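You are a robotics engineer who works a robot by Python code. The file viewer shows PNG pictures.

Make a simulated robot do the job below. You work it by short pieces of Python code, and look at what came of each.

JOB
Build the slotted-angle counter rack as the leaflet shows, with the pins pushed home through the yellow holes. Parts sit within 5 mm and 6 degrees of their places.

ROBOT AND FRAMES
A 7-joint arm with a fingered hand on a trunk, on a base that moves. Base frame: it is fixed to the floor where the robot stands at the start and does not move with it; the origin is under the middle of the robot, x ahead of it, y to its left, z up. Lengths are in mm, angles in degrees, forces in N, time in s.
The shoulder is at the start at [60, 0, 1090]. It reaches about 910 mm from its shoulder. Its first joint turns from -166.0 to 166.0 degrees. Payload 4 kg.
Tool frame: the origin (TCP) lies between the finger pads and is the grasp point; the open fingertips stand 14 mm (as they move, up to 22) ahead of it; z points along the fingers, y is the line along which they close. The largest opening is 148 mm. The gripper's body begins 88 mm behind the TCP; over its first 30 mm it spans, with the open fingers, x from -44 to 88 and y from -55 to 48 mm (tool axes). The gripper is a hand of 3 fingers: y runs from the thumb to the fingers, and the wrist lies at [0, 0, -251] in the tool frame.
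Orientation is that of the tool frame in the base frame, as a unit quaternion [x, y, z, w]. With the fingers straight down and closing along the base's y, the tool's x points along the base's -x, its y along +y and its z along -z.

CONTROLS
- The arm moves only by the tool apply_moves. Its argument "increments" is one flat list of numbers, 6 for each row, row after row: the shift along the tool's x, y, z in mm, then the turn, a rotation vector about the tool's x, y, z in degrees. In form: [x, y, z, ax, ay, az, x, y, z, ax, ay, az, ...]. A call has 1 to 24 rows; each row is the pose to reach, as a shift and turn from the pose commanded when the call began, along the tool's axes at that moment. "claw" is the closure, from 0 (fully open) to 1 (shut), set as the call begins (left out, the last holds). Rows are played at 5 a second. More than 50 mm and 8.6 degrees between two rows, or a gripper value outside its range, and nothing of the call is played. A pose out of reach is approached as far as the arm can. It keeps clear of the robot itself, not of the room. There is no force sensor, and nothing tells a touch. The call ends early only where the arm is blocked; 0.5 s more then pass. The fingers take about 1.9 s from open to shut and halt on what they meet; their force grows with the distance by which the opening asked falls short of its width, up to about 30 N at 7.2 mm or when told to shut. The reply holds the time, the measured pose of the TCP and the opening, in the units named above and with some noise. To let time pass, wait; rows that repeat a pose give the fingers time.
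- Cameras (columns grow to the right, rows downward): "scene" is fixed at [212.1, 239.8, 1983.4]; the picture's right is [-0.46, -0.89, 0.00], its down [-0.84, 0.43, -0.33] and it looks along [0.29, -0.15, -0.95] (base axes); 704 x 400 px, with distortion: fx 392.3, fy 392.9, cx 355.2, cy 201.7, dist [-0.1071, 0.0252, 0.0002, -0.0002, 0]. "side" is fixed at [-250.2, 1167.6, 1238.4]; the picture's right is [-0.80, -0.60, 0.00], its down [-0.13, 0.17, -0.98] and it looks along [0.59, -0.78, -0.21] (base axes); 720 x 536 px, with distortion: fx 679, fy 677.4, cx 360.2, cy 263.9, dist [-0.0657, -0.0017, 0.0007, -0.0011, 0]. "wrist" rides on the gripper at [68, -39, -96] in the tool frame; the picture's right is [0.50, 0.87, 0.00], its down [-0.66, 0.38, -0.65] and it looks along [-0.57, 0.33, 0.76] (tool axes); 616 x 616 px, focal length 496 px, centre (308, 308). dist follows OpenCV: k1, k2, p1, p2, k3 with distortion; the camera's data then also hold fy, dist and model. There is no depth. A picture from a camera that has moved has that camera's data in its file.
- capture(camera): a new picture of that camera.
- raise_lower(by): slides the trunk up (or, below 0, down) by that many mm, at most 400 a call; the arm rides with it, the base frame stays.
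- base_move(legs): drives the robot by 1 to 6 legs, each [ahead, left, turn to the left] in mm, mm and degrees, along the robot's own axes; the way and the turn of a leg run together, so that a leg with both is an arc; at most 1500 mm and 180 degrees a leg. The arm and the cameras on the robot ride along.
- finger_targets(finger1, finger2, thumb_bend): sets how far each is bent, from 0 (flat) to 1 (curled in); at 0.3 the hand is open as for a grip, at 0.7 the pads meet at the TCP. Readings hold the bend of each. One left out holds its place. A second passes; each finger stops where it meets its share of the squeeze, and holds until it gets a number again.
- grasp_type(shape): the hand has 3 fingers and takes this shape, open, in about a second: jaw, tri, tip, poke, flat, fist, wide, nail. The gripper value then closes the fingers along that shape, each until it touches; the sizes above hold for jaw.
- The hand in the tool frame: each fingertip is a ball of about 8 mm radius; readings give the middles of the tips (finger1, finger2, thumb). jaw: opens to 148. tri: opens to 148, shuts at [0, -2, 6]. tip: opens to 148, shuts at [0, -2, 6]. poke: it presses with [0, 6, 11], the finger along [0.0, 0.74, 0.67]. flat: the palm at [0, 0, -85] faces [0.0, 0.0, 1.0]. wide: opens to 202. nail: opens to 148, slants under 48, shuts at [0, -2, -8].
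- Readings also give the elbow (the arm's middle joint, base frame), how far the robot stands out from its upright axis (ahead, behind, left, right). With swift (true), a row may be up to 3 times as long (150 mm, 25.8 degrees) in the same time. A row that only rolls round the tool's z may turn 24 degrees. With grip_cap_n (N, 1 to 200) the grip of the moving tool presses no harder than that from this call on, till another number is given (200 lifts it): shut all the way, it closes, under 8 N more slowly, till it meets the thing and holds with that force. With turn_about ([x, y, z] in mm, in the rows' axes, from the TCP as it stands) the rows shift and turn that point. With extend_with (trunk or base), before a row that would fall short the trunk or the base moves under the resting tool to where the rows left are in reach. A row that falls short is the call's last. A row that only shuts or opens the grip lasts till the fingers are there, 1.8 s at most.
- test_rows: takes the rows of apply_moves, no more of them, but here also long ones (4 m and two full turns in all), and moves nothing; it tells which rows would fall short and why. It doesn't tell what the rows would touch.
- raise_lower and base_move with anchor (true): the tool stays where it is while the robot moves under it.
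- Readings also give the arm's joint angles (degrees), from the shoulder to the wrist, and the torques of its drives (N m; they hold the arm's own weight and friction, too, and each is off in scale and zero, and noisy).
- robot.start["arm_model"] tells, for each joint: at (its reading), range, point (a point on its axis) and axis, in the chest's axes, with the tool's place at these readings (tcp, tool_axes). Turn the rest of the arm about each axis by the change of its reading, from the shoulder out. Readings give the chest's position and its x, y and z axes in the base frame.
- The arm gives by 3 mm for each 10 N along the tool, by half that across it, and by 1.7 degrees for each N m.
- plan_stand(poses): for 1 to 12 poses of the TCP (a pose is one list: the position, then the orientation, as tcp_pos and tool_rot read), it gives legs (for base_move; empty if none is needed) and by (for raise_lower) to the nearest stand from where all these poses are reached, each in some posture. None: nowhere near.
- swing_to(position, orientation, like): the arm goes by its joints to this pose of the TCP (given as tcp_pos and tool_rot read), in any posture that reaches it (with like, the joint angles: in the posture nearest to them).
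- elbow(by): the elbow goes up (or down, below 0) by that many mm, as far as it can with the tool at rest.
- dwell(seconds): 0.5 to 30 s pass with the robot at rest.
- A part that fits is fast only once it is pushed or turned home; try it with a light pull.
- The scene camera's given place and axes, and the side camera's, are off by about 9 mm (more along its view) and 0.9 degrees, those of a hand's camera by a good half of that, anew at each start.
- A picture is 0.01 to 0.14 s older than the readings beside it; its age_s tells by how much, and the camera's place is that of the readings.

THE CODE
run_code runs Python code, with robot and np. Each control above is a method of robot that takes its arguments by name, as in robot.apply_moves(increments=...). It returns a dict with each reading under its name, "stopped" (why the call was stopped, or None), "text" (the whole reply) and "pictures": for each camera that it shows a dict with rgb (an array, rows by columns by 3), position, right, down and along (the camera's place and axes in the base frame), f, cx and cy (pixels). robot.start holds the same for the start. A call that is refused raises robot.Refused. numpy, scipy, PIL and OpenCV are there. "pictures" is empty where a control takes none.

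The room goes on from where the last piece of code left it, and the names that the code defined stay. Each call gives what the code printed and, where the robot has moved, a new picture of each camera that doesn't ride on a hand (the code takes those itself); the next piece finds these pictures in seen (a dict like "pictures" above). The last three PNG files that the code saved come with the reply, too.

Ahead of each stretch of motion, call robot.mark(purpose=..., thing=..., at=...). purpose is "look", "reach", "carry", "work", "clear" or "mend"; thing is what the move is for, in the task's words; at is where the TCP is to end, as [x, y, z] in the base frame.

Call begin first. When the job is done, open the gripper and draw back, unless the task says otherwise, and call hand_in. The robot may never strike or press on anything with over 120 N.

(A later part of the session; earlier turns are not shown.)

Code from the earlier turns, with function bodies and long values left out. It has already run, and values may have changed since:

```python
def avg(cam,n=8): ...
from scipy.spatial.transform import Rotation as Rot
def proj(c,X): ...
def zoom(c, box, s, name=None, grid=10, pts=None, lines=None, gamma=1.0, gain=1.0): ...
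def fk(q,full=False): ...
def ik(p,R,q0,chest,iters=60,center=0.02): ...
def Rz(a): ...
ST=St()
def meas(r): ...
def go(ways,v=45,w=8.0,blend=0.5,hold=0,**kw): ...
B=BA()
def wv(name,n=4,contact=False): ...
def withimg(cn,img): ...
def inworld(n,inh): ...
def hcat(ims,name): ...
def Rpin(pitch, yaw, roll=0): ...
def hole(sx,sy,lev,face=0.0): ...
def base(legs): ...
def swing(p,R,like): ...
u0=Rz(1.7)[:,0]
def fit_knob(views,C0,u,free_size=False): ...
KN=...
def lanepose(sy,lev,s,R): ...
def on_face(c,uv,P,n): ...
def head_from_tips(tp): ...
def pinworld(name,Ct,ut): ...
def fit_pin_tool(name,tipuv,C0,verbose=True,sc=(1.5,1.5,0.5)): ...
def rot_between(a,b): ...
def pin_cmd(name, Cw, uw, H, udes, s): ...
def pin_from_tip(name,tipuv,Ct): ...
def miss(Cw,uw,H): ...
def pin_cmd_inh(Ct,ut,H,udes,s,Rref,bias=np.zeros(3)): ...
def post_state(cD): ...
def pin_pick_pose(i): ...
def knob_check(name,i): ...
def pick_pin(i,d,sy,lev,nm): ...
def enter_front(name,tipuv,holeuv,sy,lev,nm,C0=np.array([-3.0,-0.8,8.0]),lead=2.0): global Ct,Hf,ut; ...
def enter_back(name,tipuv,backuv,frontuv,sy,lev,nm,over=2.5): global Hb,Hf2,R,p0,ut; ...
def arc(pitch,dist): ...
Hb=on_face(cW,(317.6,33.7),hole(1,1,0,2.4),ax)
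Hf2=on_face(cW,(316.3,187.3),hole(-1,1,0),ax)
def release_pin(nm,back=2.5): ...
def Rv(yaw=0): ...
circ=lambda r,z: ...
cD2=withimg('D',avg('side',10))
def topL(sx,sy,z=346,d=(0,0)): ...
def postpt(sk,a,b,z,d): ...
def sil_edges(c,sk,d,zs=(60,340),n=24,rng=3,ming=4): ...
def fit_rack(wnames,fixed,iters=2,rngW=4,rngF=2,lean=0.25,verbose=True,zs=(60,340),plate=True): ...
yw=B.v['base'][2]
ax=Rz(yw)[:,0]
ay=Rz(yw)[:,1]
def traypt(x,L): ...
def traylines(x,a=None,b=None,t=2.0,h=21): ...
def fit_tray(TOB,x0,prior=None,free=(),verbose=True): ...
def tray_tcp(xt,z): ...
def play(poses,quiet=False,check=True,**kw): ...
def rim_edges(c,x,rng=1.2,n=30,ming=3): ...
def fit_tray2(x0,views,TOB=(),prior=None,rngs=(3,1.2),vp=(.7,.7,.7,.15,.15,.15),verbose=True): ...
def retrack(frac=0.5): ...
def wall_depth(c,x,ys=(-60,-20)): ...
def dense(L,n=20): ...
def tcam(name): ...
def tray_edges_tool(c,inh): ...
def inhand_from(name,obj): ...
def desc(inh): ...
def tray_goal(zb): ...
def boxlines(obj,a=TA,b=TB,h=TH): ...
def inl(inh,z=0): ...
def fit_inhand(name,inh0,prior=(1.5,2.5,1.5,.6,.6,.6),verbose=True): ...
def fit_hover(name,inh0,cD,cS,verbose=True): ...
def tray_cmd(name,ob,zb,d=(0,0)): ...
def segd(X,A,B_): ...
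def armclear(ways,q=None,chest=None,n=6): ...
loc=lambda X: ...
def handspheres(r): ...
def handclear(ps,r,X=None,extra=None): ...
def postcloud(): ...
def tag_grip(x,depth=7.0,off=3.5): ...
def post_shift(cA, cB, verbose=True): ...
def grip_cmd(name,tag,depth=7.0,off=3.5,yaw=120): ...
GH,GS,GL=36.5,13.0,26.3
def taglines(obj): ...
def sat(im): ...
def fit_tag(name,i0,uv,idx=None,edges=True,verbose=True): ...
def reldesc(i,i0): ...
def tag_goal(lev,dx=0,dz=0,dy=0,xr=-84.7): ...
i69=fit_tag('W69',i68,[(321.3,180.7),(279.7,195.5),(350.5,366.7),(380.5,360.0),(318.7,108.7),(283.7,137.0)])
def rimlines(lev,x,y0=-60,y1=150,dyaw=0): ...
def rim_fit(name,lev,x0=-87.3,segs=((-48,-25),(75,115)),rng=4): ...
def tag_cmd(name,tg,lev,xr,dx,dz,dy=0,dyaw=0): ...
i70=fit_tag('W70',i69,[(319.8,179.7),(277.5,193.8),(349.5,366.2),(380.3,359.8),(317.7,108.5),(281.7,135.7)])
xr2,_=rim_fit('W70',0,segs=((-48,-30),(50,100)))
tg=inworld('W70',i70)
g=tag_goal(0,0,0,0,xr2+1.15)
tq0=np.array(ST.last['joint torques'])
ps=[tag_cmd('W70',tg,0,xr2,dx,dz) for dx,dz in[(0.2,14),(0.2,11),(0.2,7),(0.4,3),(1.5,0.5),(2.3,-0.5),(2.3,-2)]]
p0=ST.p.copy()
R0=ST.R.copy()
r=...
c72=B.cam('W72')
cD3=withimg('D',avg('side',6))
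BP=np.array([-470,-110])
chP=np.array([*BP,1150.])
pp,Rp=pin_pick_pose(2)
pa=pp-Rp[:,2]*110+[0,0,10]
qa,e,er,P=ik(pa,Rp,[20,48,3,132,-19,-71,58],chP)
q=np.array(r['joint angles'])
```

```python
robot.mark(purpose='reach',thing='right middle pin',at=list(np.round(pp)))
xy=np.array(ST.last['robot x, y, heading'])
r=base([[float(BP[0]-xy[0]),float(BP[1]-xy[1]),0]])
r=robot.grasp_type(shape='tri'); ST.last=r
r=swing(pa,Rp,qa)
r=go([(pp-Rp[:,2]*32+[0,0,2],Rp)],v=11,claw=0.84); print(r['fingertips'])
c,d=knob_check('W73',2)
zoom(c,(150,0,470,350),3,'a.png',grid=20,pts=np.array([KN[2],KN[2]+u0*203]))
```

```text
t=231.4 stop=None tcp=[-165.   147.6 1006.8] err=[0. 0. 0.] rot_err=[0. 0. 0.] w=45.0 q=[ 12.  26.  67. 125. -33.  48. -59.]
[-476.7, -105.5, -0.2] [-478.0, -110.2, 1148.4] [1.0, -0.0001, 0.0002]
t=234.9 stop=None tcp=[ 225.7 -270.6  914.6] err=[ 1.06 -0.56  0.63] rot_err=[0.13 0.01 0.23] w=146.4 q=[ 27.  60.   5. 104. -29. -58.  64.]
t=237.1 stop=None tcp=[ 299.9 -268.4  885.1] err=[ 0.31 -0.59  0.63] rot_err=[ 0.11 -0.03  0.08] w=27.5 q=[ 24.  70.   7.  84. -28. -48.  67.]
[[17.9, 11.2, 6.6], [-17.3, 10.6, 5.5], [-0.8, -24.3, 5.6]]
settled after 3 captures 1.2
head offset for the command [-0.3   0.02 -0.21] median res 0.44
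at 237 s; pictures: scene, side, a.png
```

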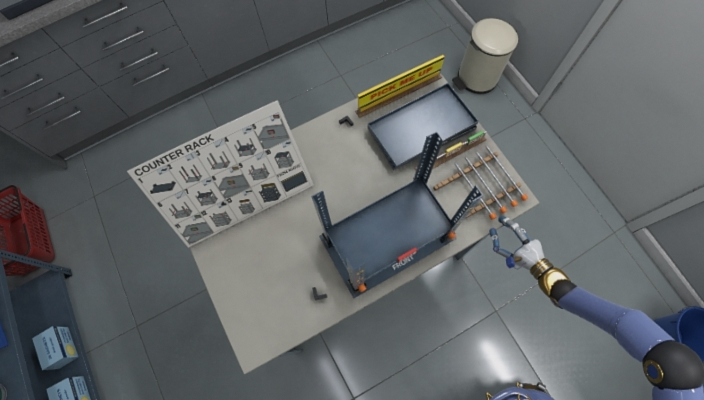

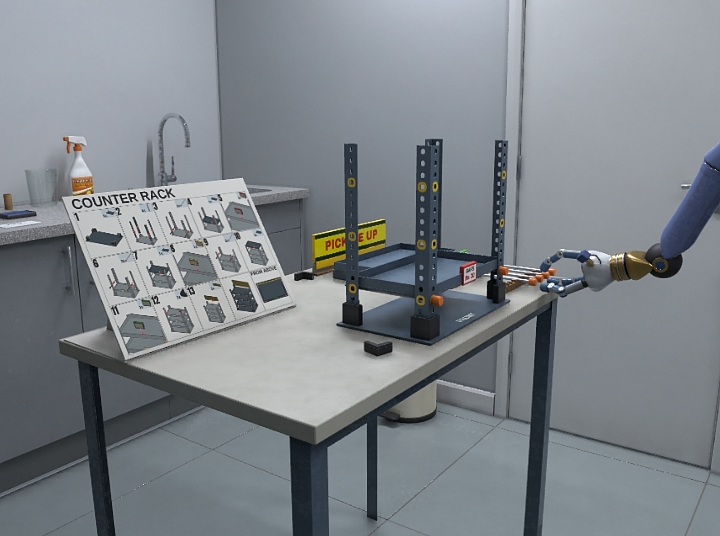

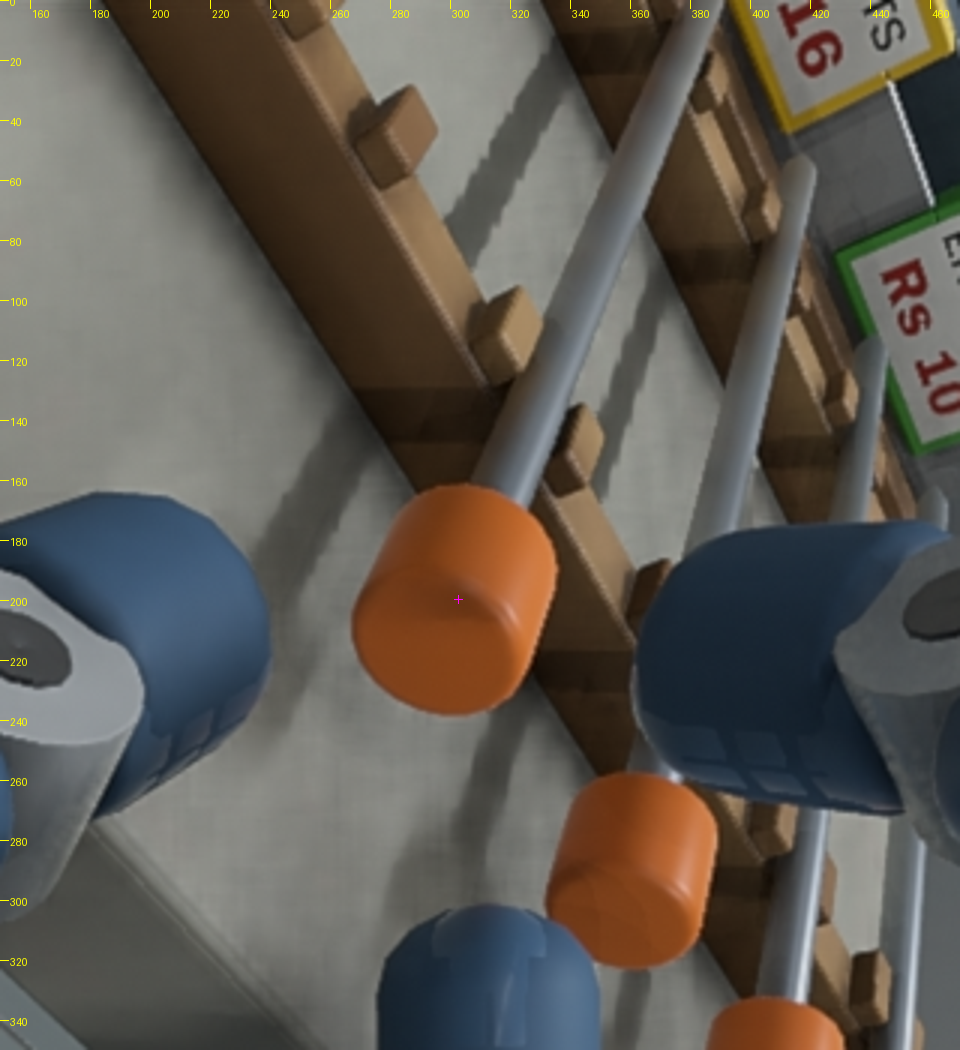

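```python
ways=pick_pin(2,d,-1,1,'right middle pin')
ways+=[lanepose(-1,1,208,Rpin(8,yw))]
print([np.round(w[0]) for w in ways])
r=go(ways,v=40,w=6,blend=0.4); print(r['fingertips'])
wv('W74'); cW=B.cam('W74')
a=zoom(cW,(0,0,616,616),1.4,None,grid=50); b=zoom(cW,(290,0,400,110),8,None,grid=10,gamma=0.7,pts=np.array([hole(-1,-1,1)])); hcat([a,b],'a.png')
```

```text
t=238.4 stop=None tcp=[ 330.4 -267.1  872. ] err=[ 0.31 -0.22 -1.49] rot_err=[ 0.11 -0.03  0.08] w=23.5 q=[ 23.  75.   8.  74. -29. -43.  69.]
t=239.3 stop=None tcp=[ 330.6 -267.   872.1] err=[ 0.51 -0.12 -1.39] rot_err=[0.07 0.03 0.32] w=12.2 q=[ 23.  75.   8.  74. -29. -43.  68.]
[[10.8, 5.2, 5.8], [-15.4, 9.7, 6.1], [-0.3, -14.2, 6.2]]
[array([ 330., -267.,  883.]), array([ 315., -267.,  918.]), array([ 135., -252.,  995.]), array([ 124., -116., 1027.])]
t=241.9 stop=None tcp=[ 122.5 -116.6 1026.9] err=[-1.11 -0.69 -0.55] rot_err=[0.13 0.24 0.1 ] w=13.8 q=[ 18.  41.  16. 138.  -6. -78.  50.]
[[9.6, 5.8, 4.0], [-14.6, 9.5, 5.0], [-0.3, -12.3, 4.8]]
settled after 8 captures 1.6
at 242 s; pictures: scene, side, a.png
```

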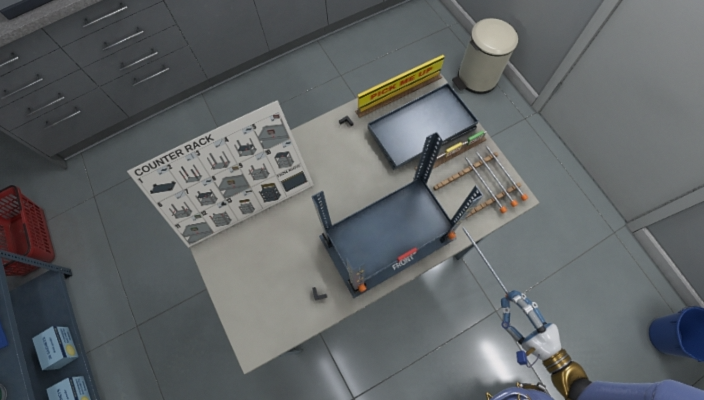

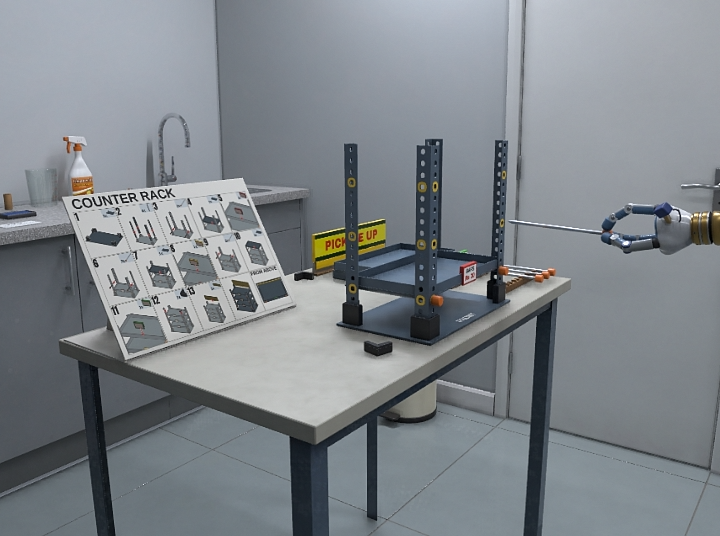

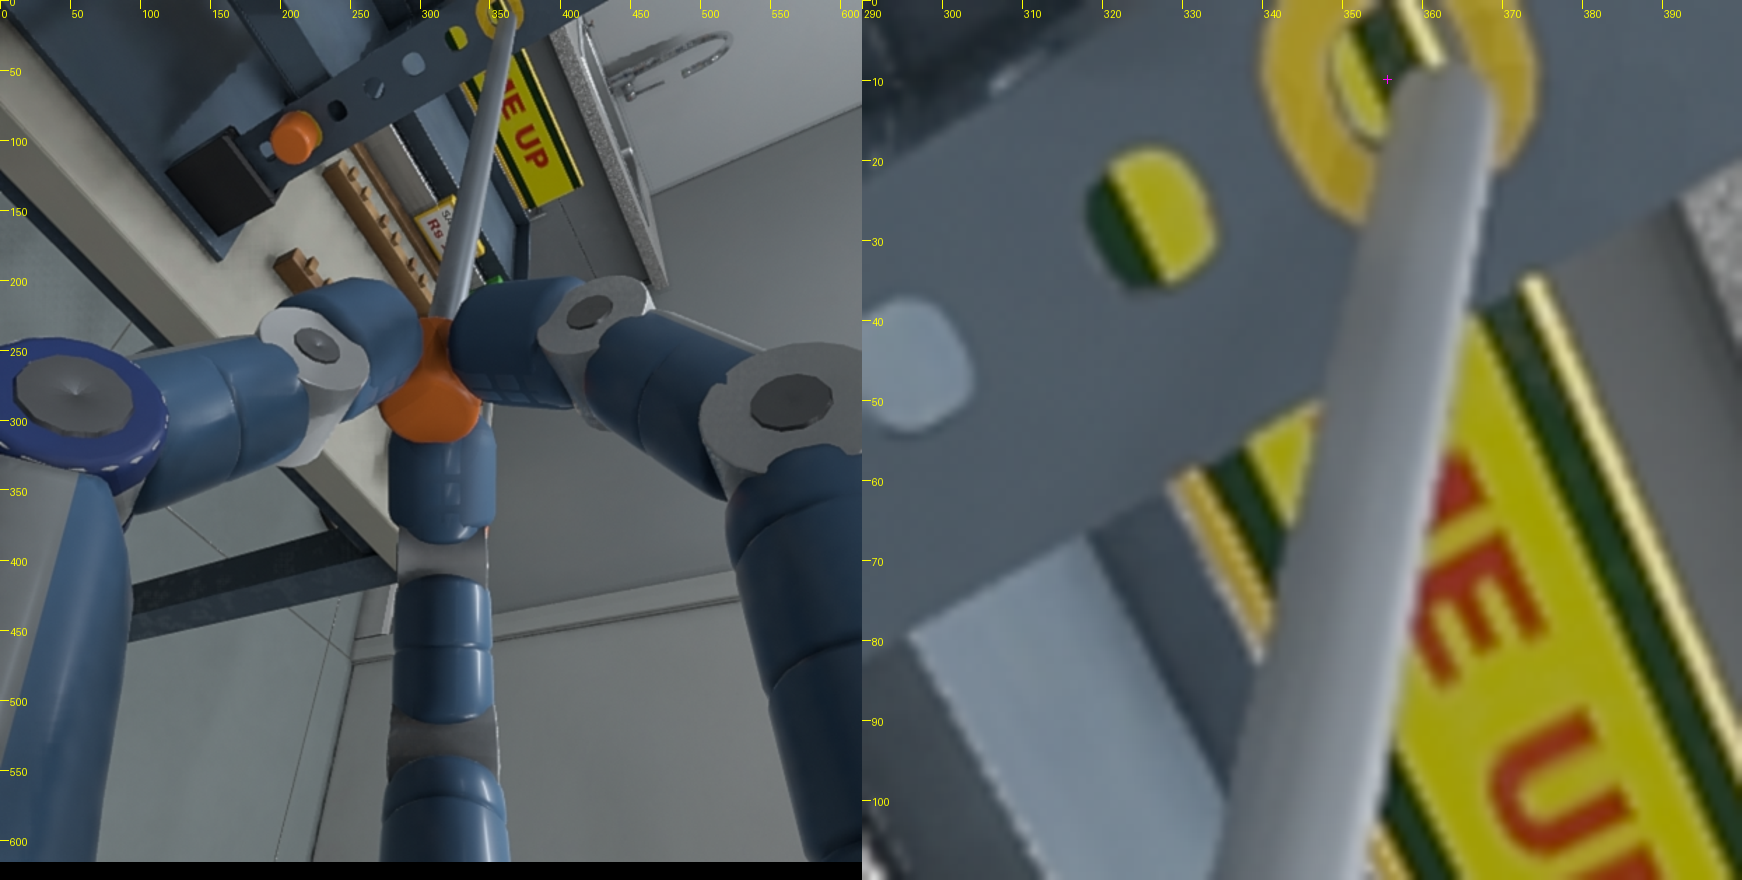

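```python
def head_guess():
    T_=np.array(ST.last['fingertips'])[:,:2]; A_=2*(T_[1:]-T_[0]); b_=(T_[1:]**2).sum(1)-(T_[0]**2).sum(); return np.r_[np.linalg.solve(A_,b_),7.3]
print(head_guess())
ok=enter_front('W74',(363.3,9.3),(356.9,9.3),-1,1,'right middle pin',C0=head_guess())
wv('W75'); cW=B.cam('W75')
a=zoom(cW,(260,140,370,250),8,None,grid=10,gamma=0.8); b=zoom(cW,(290,0,400,110),8,None,grid=10,gamma=0.7,pts=np.array([hole(1,-1,1,2.4)])); hcat([a,b],'a.png')
```

```text
[-3.49  1.2   7.3 ]
pin in tool: head [-3.53  1.42  7.25] angles [9.8  4.35] R 3.53 n 46 tip res [0.7 0.1]
head [ 129.99 -119.02 1023.82] tip [ 332.52 -108.4  1032.72] pitch up 2.51 yaw 3.0
hole [ 346.44 -108.94 1027.35] model [ 346.44 -108.92 1026.62] tip gap 13.9
t=243.2 stop=None tcp=[ 148.1 -111.9 1029.2] err=[-0.24 -0.19 -0.23] rot_err=[ 0.   -0.06 -0.18] w=13.7 q=[ 17.  41.  18. 133.  -2. -73.  49.]
t=244.9 stop=None tcp=[ 304.9 -107.4 1029.3] err=[ 0.63 -0.58 -0.26] rot_err=[ 0.19 -0.27 -0.12] w=14.0 q=[ 13.  52.  17. 100.  -0. -50.  46.]
[[7.4, 6.1, 4.2], [-15.1, 8.0, 4.6], [-0.3, -12.3, 4.8]]
settled after 7 captures 2.3
at 245 s; pictures: scene, side, a.png
```

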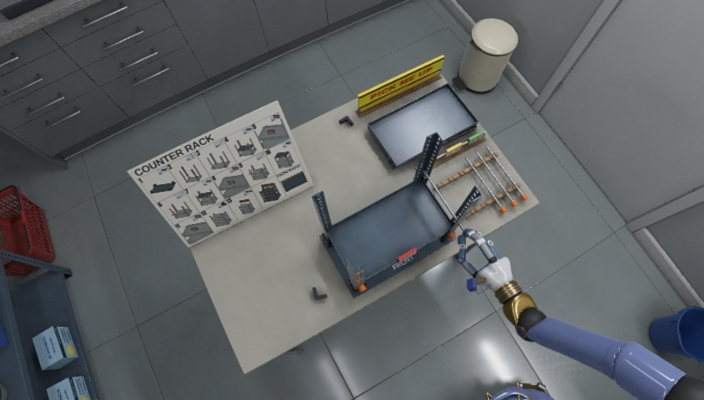

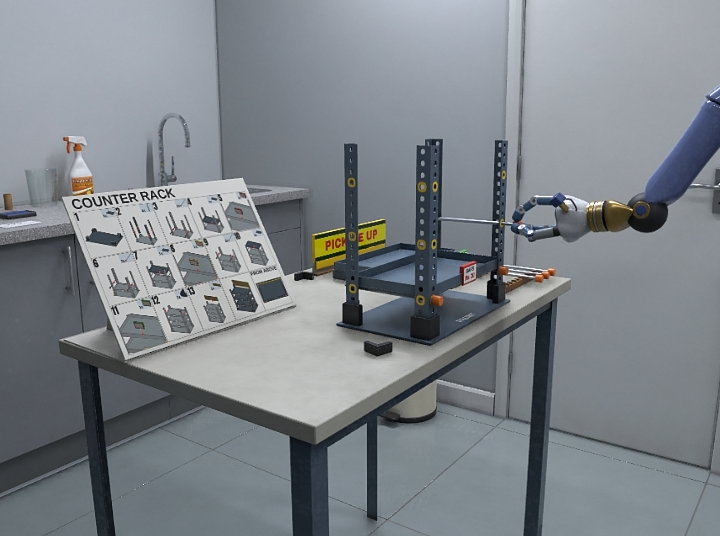

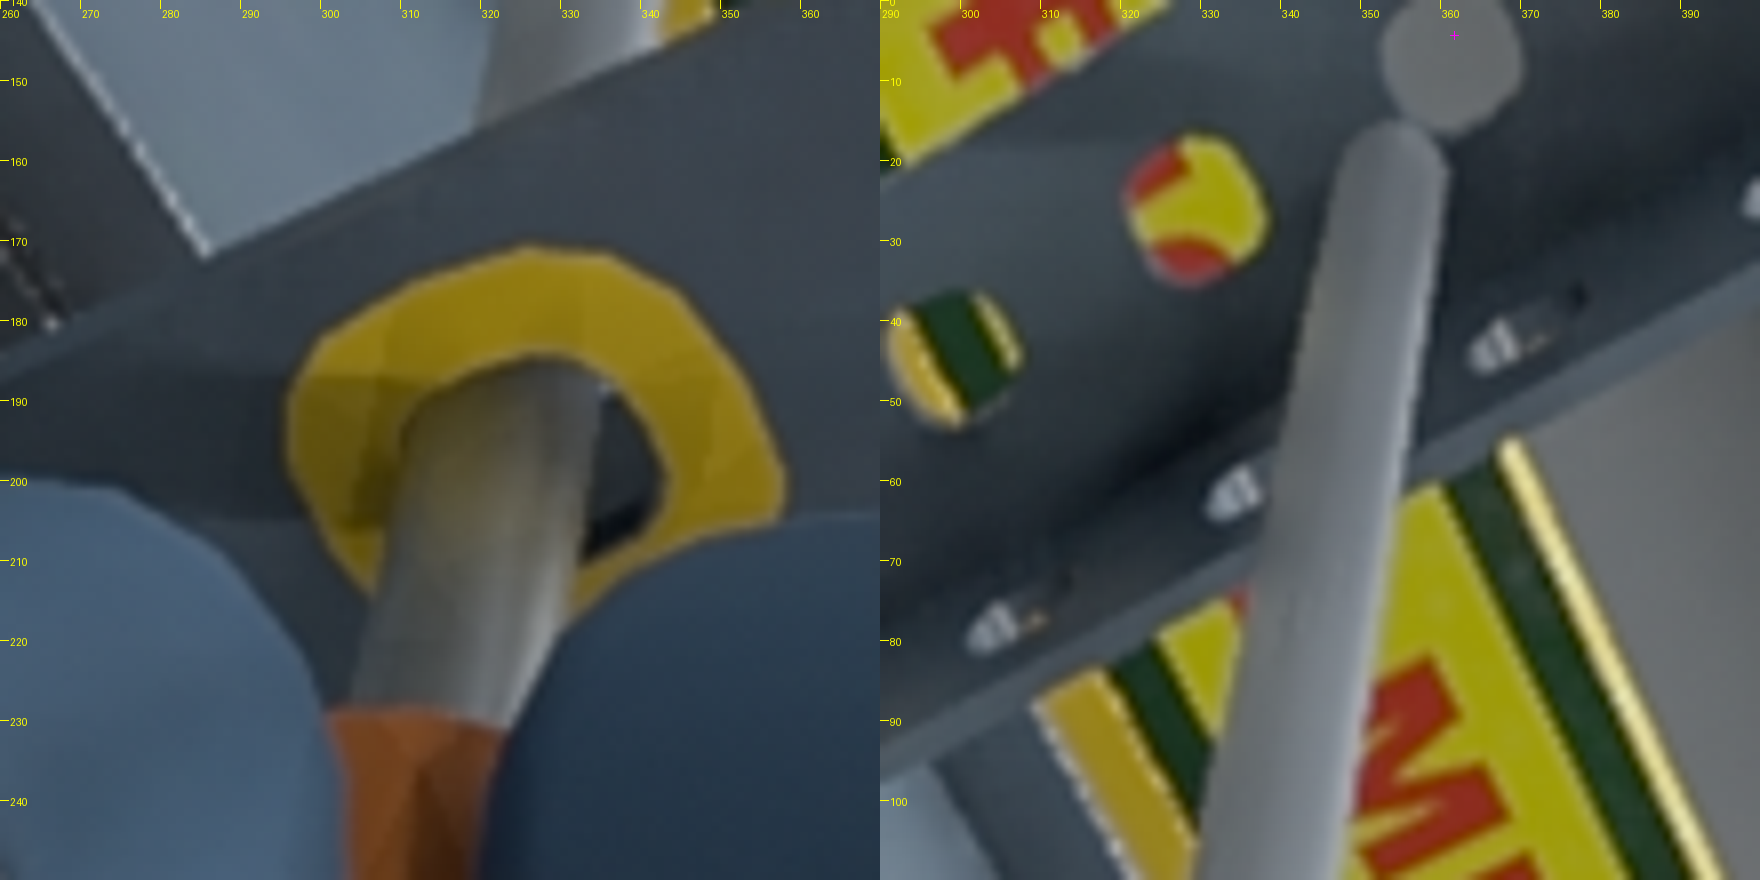

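```python
Ct,ut=fit_pin_tool('W75',np.array([354.6,16.5]),np.r_[head_guess()[:2],7.0])
ok=enter_back('W75',(354.6,16.5),(361.5,7.2),(326.8,197.7),-1,1,'right middle pin',over=1.5)
wv('W76',contact=True); cW=B.cam('W76')
a=zoom(cW,(0,0,616,616),1.4,None,grid=50); b=zoom(cW,(290,0,400,110),8,None,grid=10,gamma=0.7); hcat([a,b],'a.png')
cD3=withimg('D',avg('side',4)); post_shift(cD2,cD3); zoom(cD3,(410,190,550,260),10,'b.png')
```

```text
pin in tool: head [-3.73  1.24  6.91] angles [8.37 3.76] R 3.56 n 41 tip res [0.45 0.01]
head [ 310.97 -109.99 1025.67] tip [ 513.88 -104.65 1022.58] pitch up -0.87 yaw 1.51
back [ 524.19 -104.46 1025.9 ] miss [-0.    0.08 -3.48] front [ 346.49 -110.59 1025.72] miss [-0.05  1.54 -0.59] s 27.5
t=246.2 stop=None tcp=[ 319.  -108.1 1027.4] err=[-4.67 -0.06 -0.35] rot_err=[-0.01  0.15  0.17] w=14.4 q=[ 13.  55.  17.  96.  -2. -50.  47.]
RESISTANCE at the back hole -4.670047695629378
settled after 3 captures 3.5
(-1, -1) [[-0.5, -0.8], [-0.9, -1.2], [-1.3, -1.2]]
(-1, 1) [[0.1], [0.0], [0.0]]
(1, -1) [[-1.5, -2.4], [-2.2, -3.8], [-3.6, -4.9]]
(1, 1) [[-0.2, 0.1], [-0.1, -0.2], [-0.3, -0.2]]
at 246 s; pictures: scene, side, a.png, b.png
```

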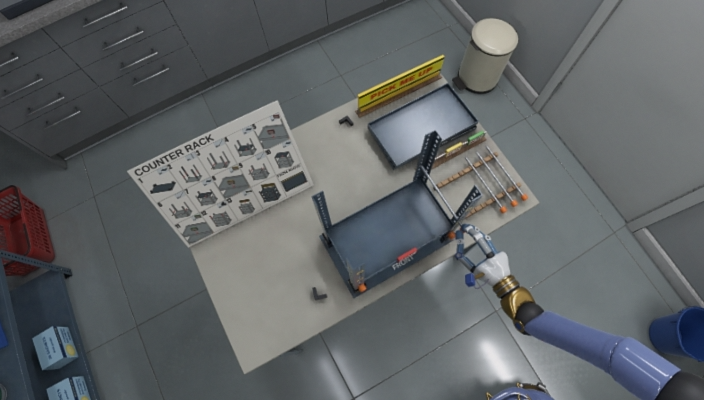

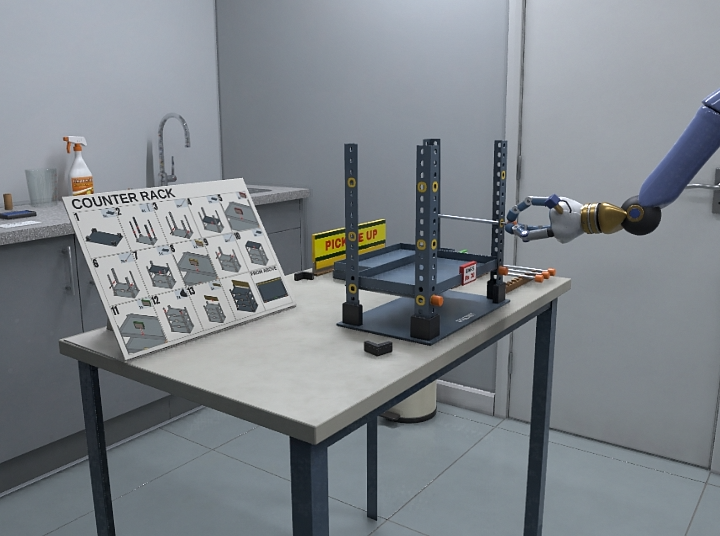

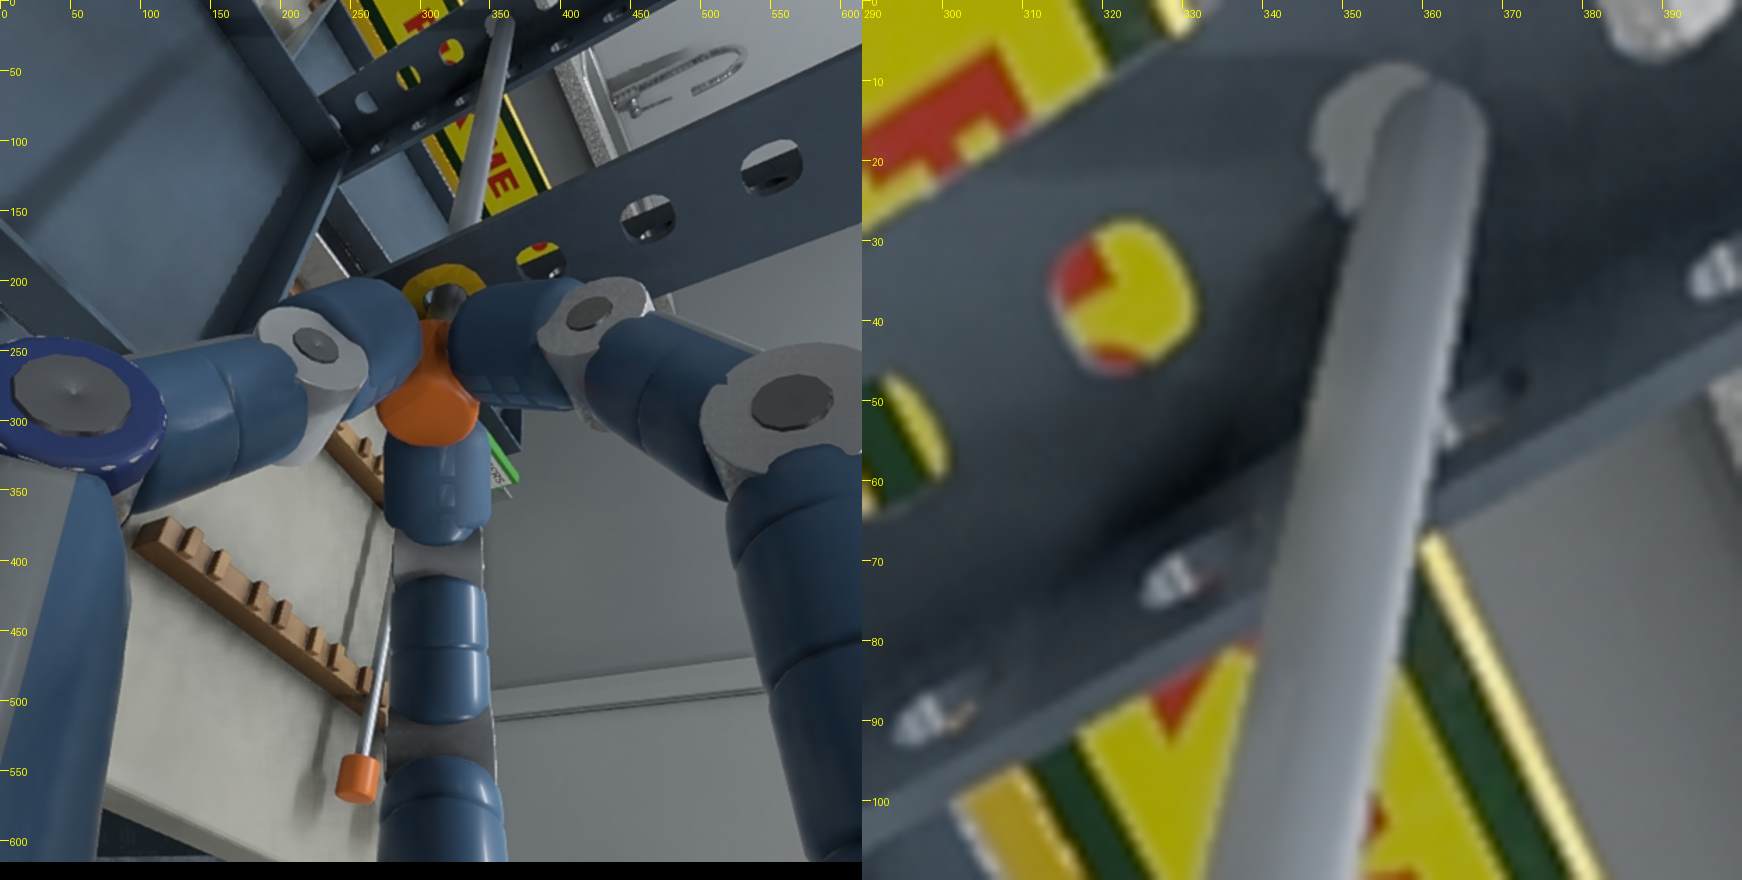

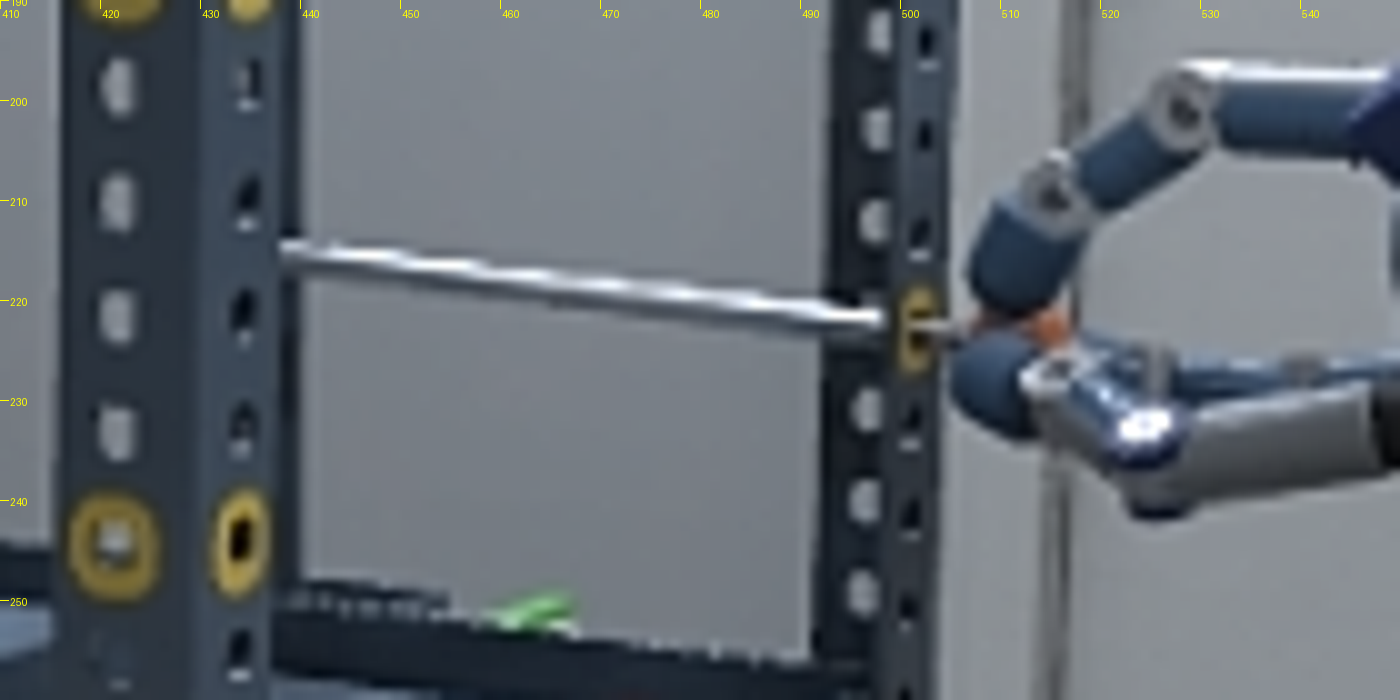

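```python
robot.mark(purpose='mend',thing='re-aim the right middle pin at the back hole',at=list(np.round(ST.p-ax*11)))
p0,R0=ST.p.copy(),ST.R.copy()
Rd=Rot.from_rotvec(ay*np.radians(1.1)).as_matrix(); Hp=Hf2+[0,0,-1.45]
p1=p0-ax*12; p2=Hp+Rd@(p1-Hp)
r=play([(p0-ax*6,R0),(p1,R0),(p2,Rd@R0)])
wv('W77'); cW=B.cam('W77')
a=zoom(cW,(260,150,370,260),8,None,grid=10,gamma=0.8); b=zoom(cW,(290,0,400,110),8,None,grid=10,gamma=0.7); hcat([a,b],'a.png')
cD3=withimg('D',avg('side',4)); post_shift(cD2,cD3)
```

```text
t=247.3 stop=None tcp=[ 312.4 -108.2 1030. ] err=[0.65 0.21 1.58] rot_err=[0.01 0.   0.26] w=13.8 q=[ 13.  53.  17.  98.  -2. -49.  47.]
settled after 2 captures 1.9
(-1, -1) [[1.2, 1.3], [1.7, 1.8], [2.6, 2.3]]
(-1, 1) [[0.1], [0.0], [0.0]]
(1, -1) [[0.0, -0.3], [0.0, -0.0], [0.0, -0.7]]
(1, 1) [[0.1, 0.1], [-0.1, 0.0], [-0.0, -0.2]]
at 247 s; pictures: scene, side, a.png
```

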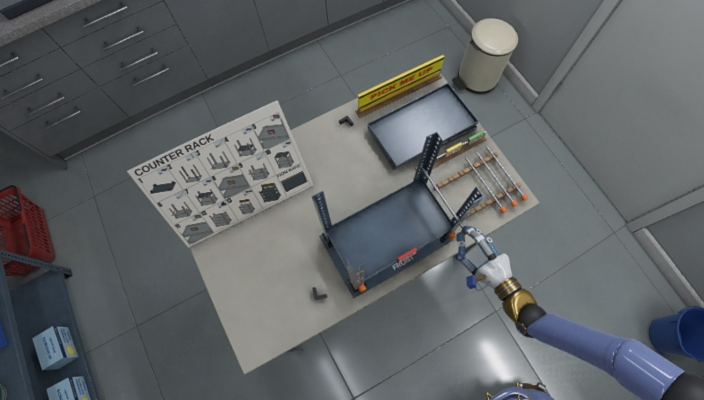

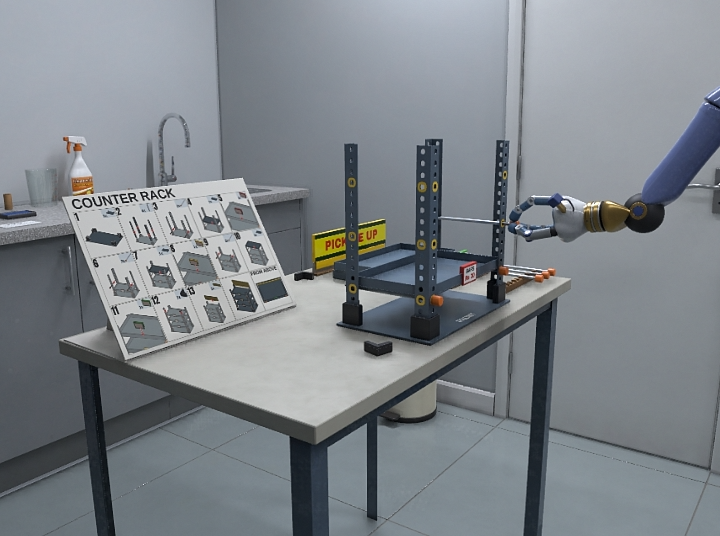

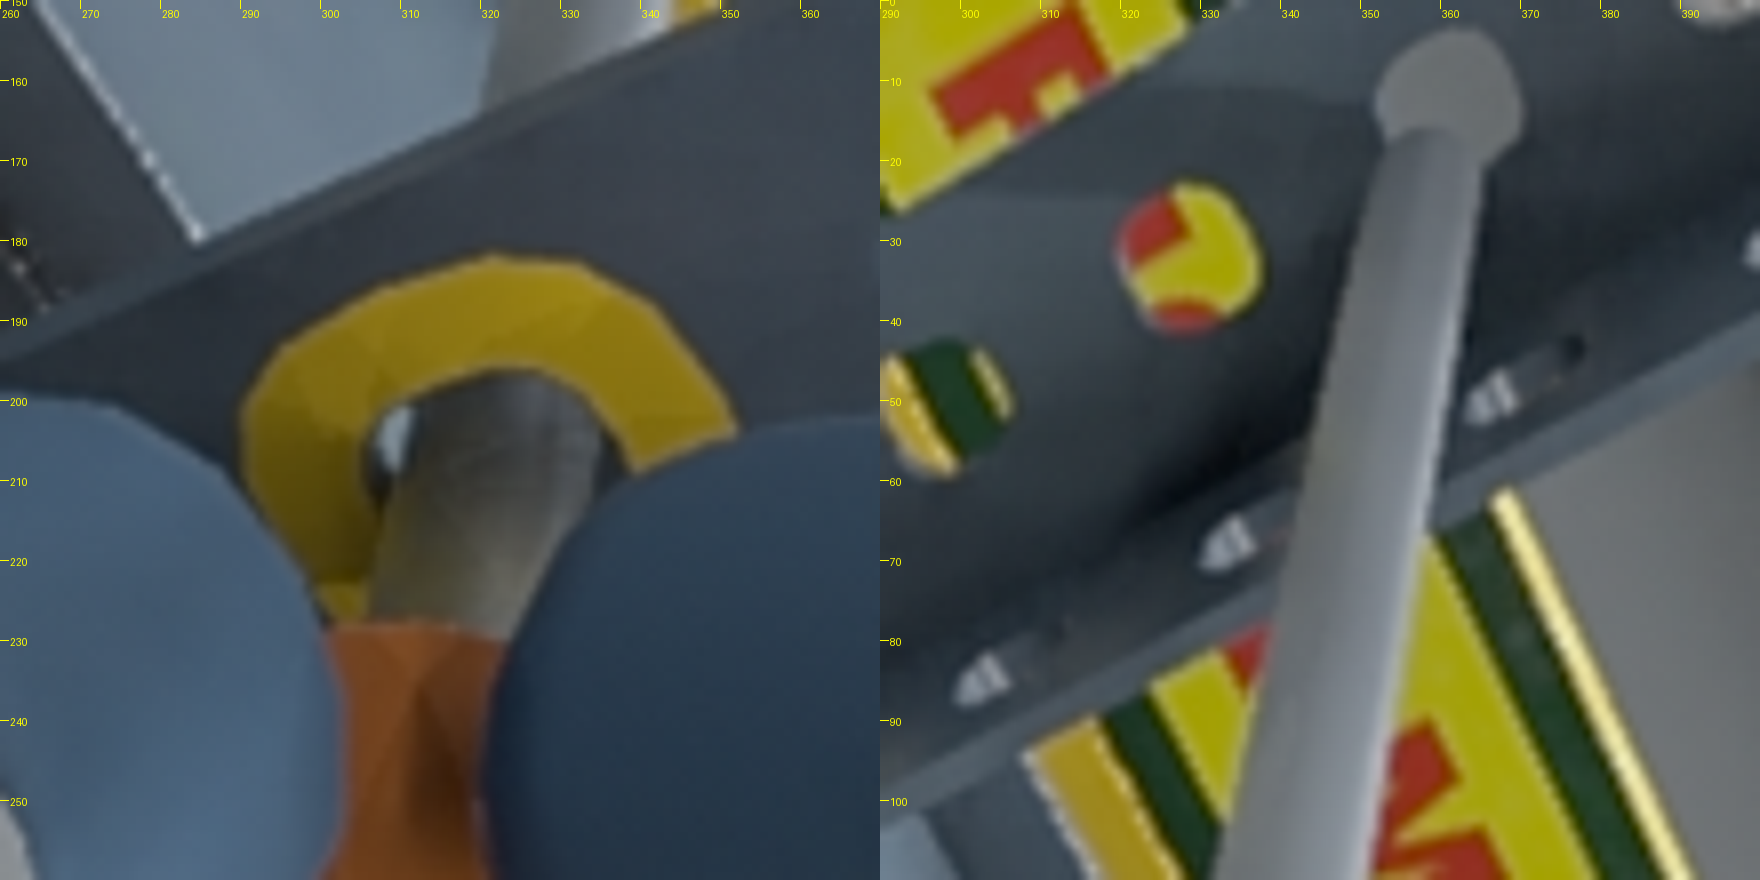

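```python
def push_back(name,tipuv,backuv,frontuv,sy,lev,nm,over=1.5,gain=0.8):
    global ut,Hb,Hf2
    cW=B.cam(name)
    ut=pin_from_tip(name,np.array(tipuv,float),Ct); Cw,uw=pinworld(name,Ct,ut)
    Hb=on_face(cW,backuv,hole(1,sy,lev,2.4),ax); Hf2=on_face(cW,frontuv,hole(-1,sy,lev),ax)
    s0=(Hf2-Cw)@ax-8
    print('back',Hb,'miss',miss(Cw,uw,Hb),'front',Hf2,'miss',miss(Cw,uw,Hf2),'s',s0.round(1))
    A=Hf2+miss(Cw,uw,Hf2); Bk=Hb+miss(Cw,uw,Hb)*(1-gain)+[0,0,0.2]; ud=(Bk-A)/np.linalg.norm(Bk-A)
    robot.mark(purpose='work',thing='push '+nm+' home',at=list(np.round(pin_cmd(name,Cw,uw,A,ud,0)[0])))
    ps=[pin_cmd(name,Cw,uw,A,ud,s) for s in(24,18,13,9) if s<s0]
    r=play(ps)
    e0=(meas(r)[0]-ST.p)@ax
    if e0<-2.8: print('RESISTANCE at the back hole',e0); return False
    ps=[pin_cmd(name,Cw,uw,A,ud,s) for s in(4,0,-over)]
    r=play(ps); print(r['joint torques']); return True
ok=push_back('W77',(358.8,17.3),(361.2,13.2),(322.3,209.5),-1,1,'right middle pin')
wv('W78',contact=True); cW=B.cam('W78')
a=zoom(cW,(0,0,616,616),1.4,None,grid=50); b=zoom(cW,(290,0,400,110),8,None,grid=10,gamma=0.7); hcat([a,b],'a.png')
cD3=withimg('D',avg('side',4)); post_shift(cD2,cD3); zoom(cD3,(410,190,550,260),10,'b.png')
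```

```text
head [ 318.52 -111.11 1025.5 ] tip [ 521.42 -104.85 1025.68] pitch up 0.05 yaw 1.77
back [ 524.18 -104.23 1027.17] miss [ 0.02 -0.53 -1.49] front [ 346.49 -110.46 1025.81] miss [-0.01  0.21 -0.29] s 20.0
t=248.4 stop=None tcp=[ 322.4 -108.5 1029. ] err=[-0.29 -0.37  0.76] rot_err=[-0.17  0.09  0.06] w=13.8 q=[ 13.  54.  17.  95.  -2. -49.  47.]
t=249.5 stop=None tcp=[ 333.2 -107.6 1027.8] err=[ 0.01  0.18 -0.53] rot_err=[-0.19  0.02  0.08] w=13.7 q=[ 12.  56.  17.  92.  -2. -47.  47.]
[0.1, -28.05, 2.18, -6.23, -0.11, -0.81, -0.09]
settled after 7 captures 2.8
(-1, -1) [[-0.7, -0.3], [-1.0, -1.4], [-1.4, -1.3]]
(-1, 1) [[0.0], [0.0], [-0.0]]
(1, -1) [[-0.3, -1.0], [-0.6, -2.0], [-1.8, -2.9]]
(1, 1) [[0.2, 0.1], [-0.1, 0.0], [-0.0, -0.2]]
at 249 s; pictures: scene, side, a.png, b.png
```

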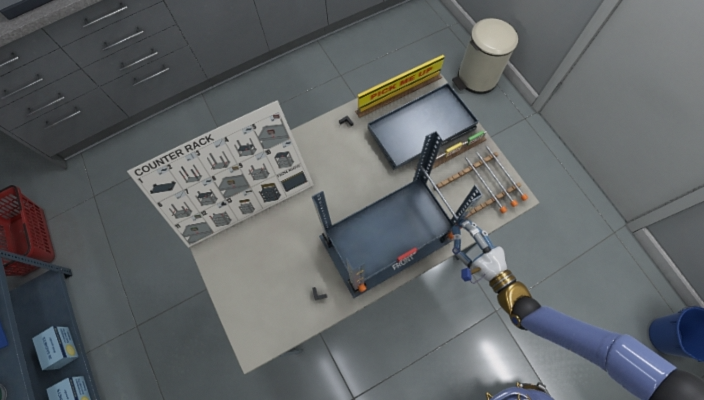

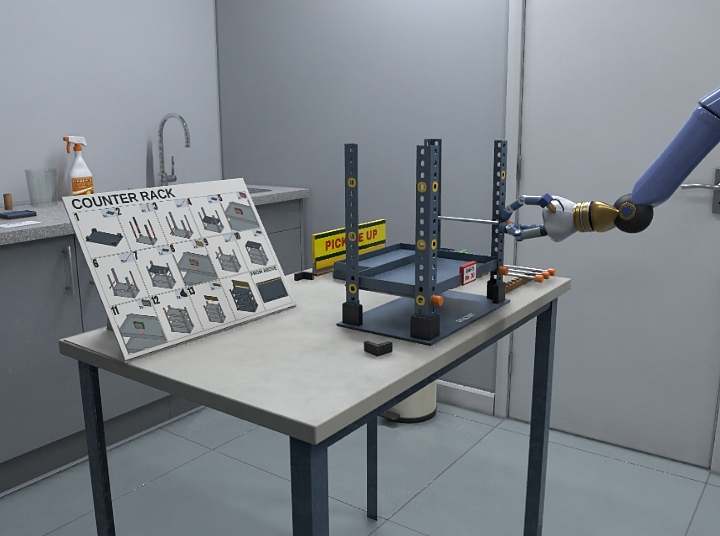

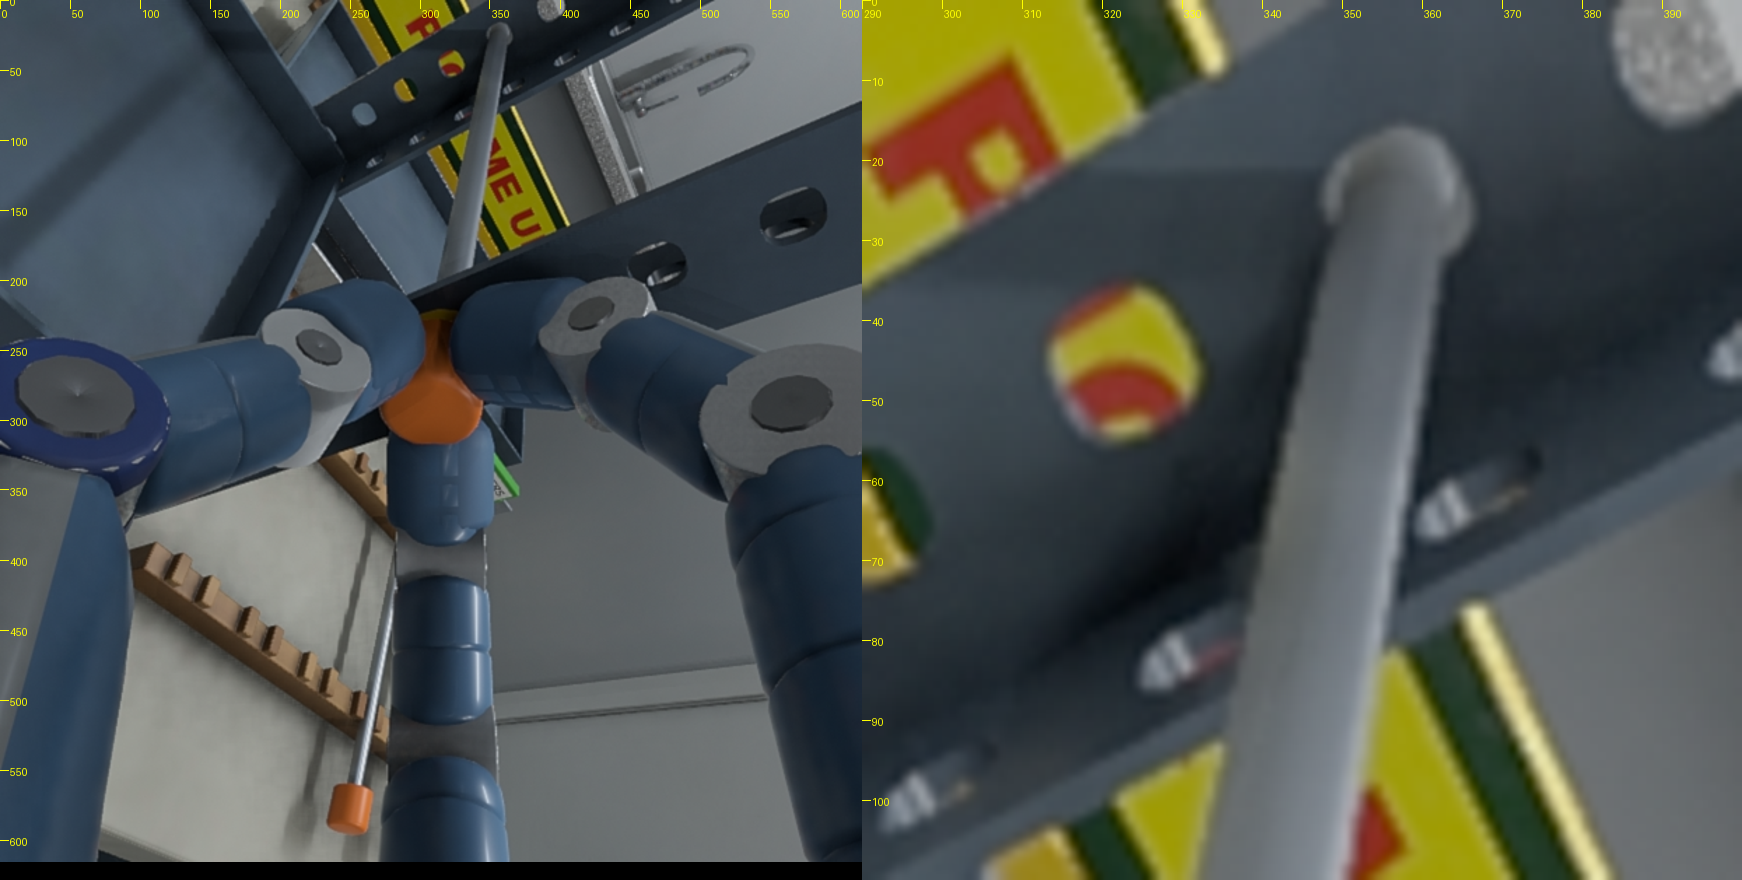

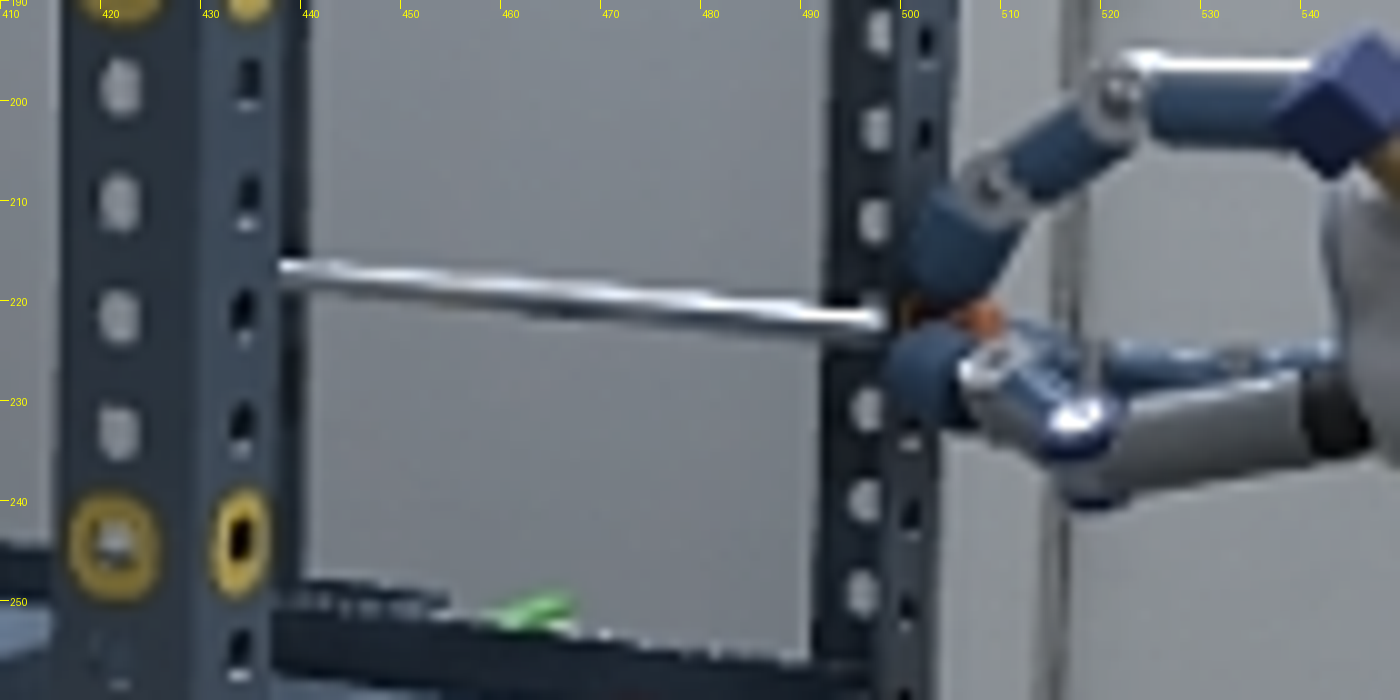

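```python
pb,Rb=release_pin('right middle pin',back=1.5)
pp,Rp=pin_pick_pose(3)
robot.mark(purpose='reach',thing='left middle pin',at=list(np.round(pp)))
r=go([(pb-ax*40,Rb)],v=22)
wv('W79'); cW=B.cam('W79')
def head_check(name,sy,lev,cD=None,cS=None):
    cD=withimg('D',avg('side',4)) if cD is None else cD; cS=withimg('S',avg('scene',4)) if cS is None else cS
    C=hole(-1,sy,lev)-ax*7.9+[0,0,-1.5]
    x,e=fit_knob([(cD,proj(cD,C)[0],12),(cS,proj(cS,C)[0],9)],C,ax); print(sy,lev,'head offset',x-C,round(e,2)); return cD
cD3=head_check('W79',-1,1); post_shift(cD2,cD3)
zoom(cW,(200,0,460,300),4,'a.png',grid=20); zoom(cD3,(410,190,550,300),10,'b.png')
```

```text
t=251.8 stop=None tcp=[ 328.6 -108.1 1029.6] err=[-0.09 -0.18  1.27] rot_err=[-0.16 -0.07  0.1 ] w=38.1 q=[ 13.  55.  17.  94.  -2. -48.  47.]
[[26.2, 15.3, 7.9], [-23.7, 13.9, 4.9], [-0.1, -26.9, 6.6]]
t=252.8 stop=None tcp=[ 288.5 -108.5 1027.9] err=[-0.21  0.68 -0.43] rot_err=[-0.17  0.09  0.06] w=38.2 q=[ 14.  51.  17. 103.  -2. -54.  47.]
settled after 6 captures 1.1
-1 1 head offset [-0.06 -1.87  1.36] 0.35
(-1, -1) [[0.3, 0.4], [0.1, 0.3], [0.4, 0.3]]
(-1, 1) [[0.0], [0.0], [0.0]]
(1, -1) [[0.0, -0.1], [0.0, -0.0], [-0.1, -0.3]]
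(1, 1) [[0.1, 0.1], [-0.1, 0.0], [-0.0, -0.2]]
at 253 s; pictures: scene, side, a.png, b.png
```

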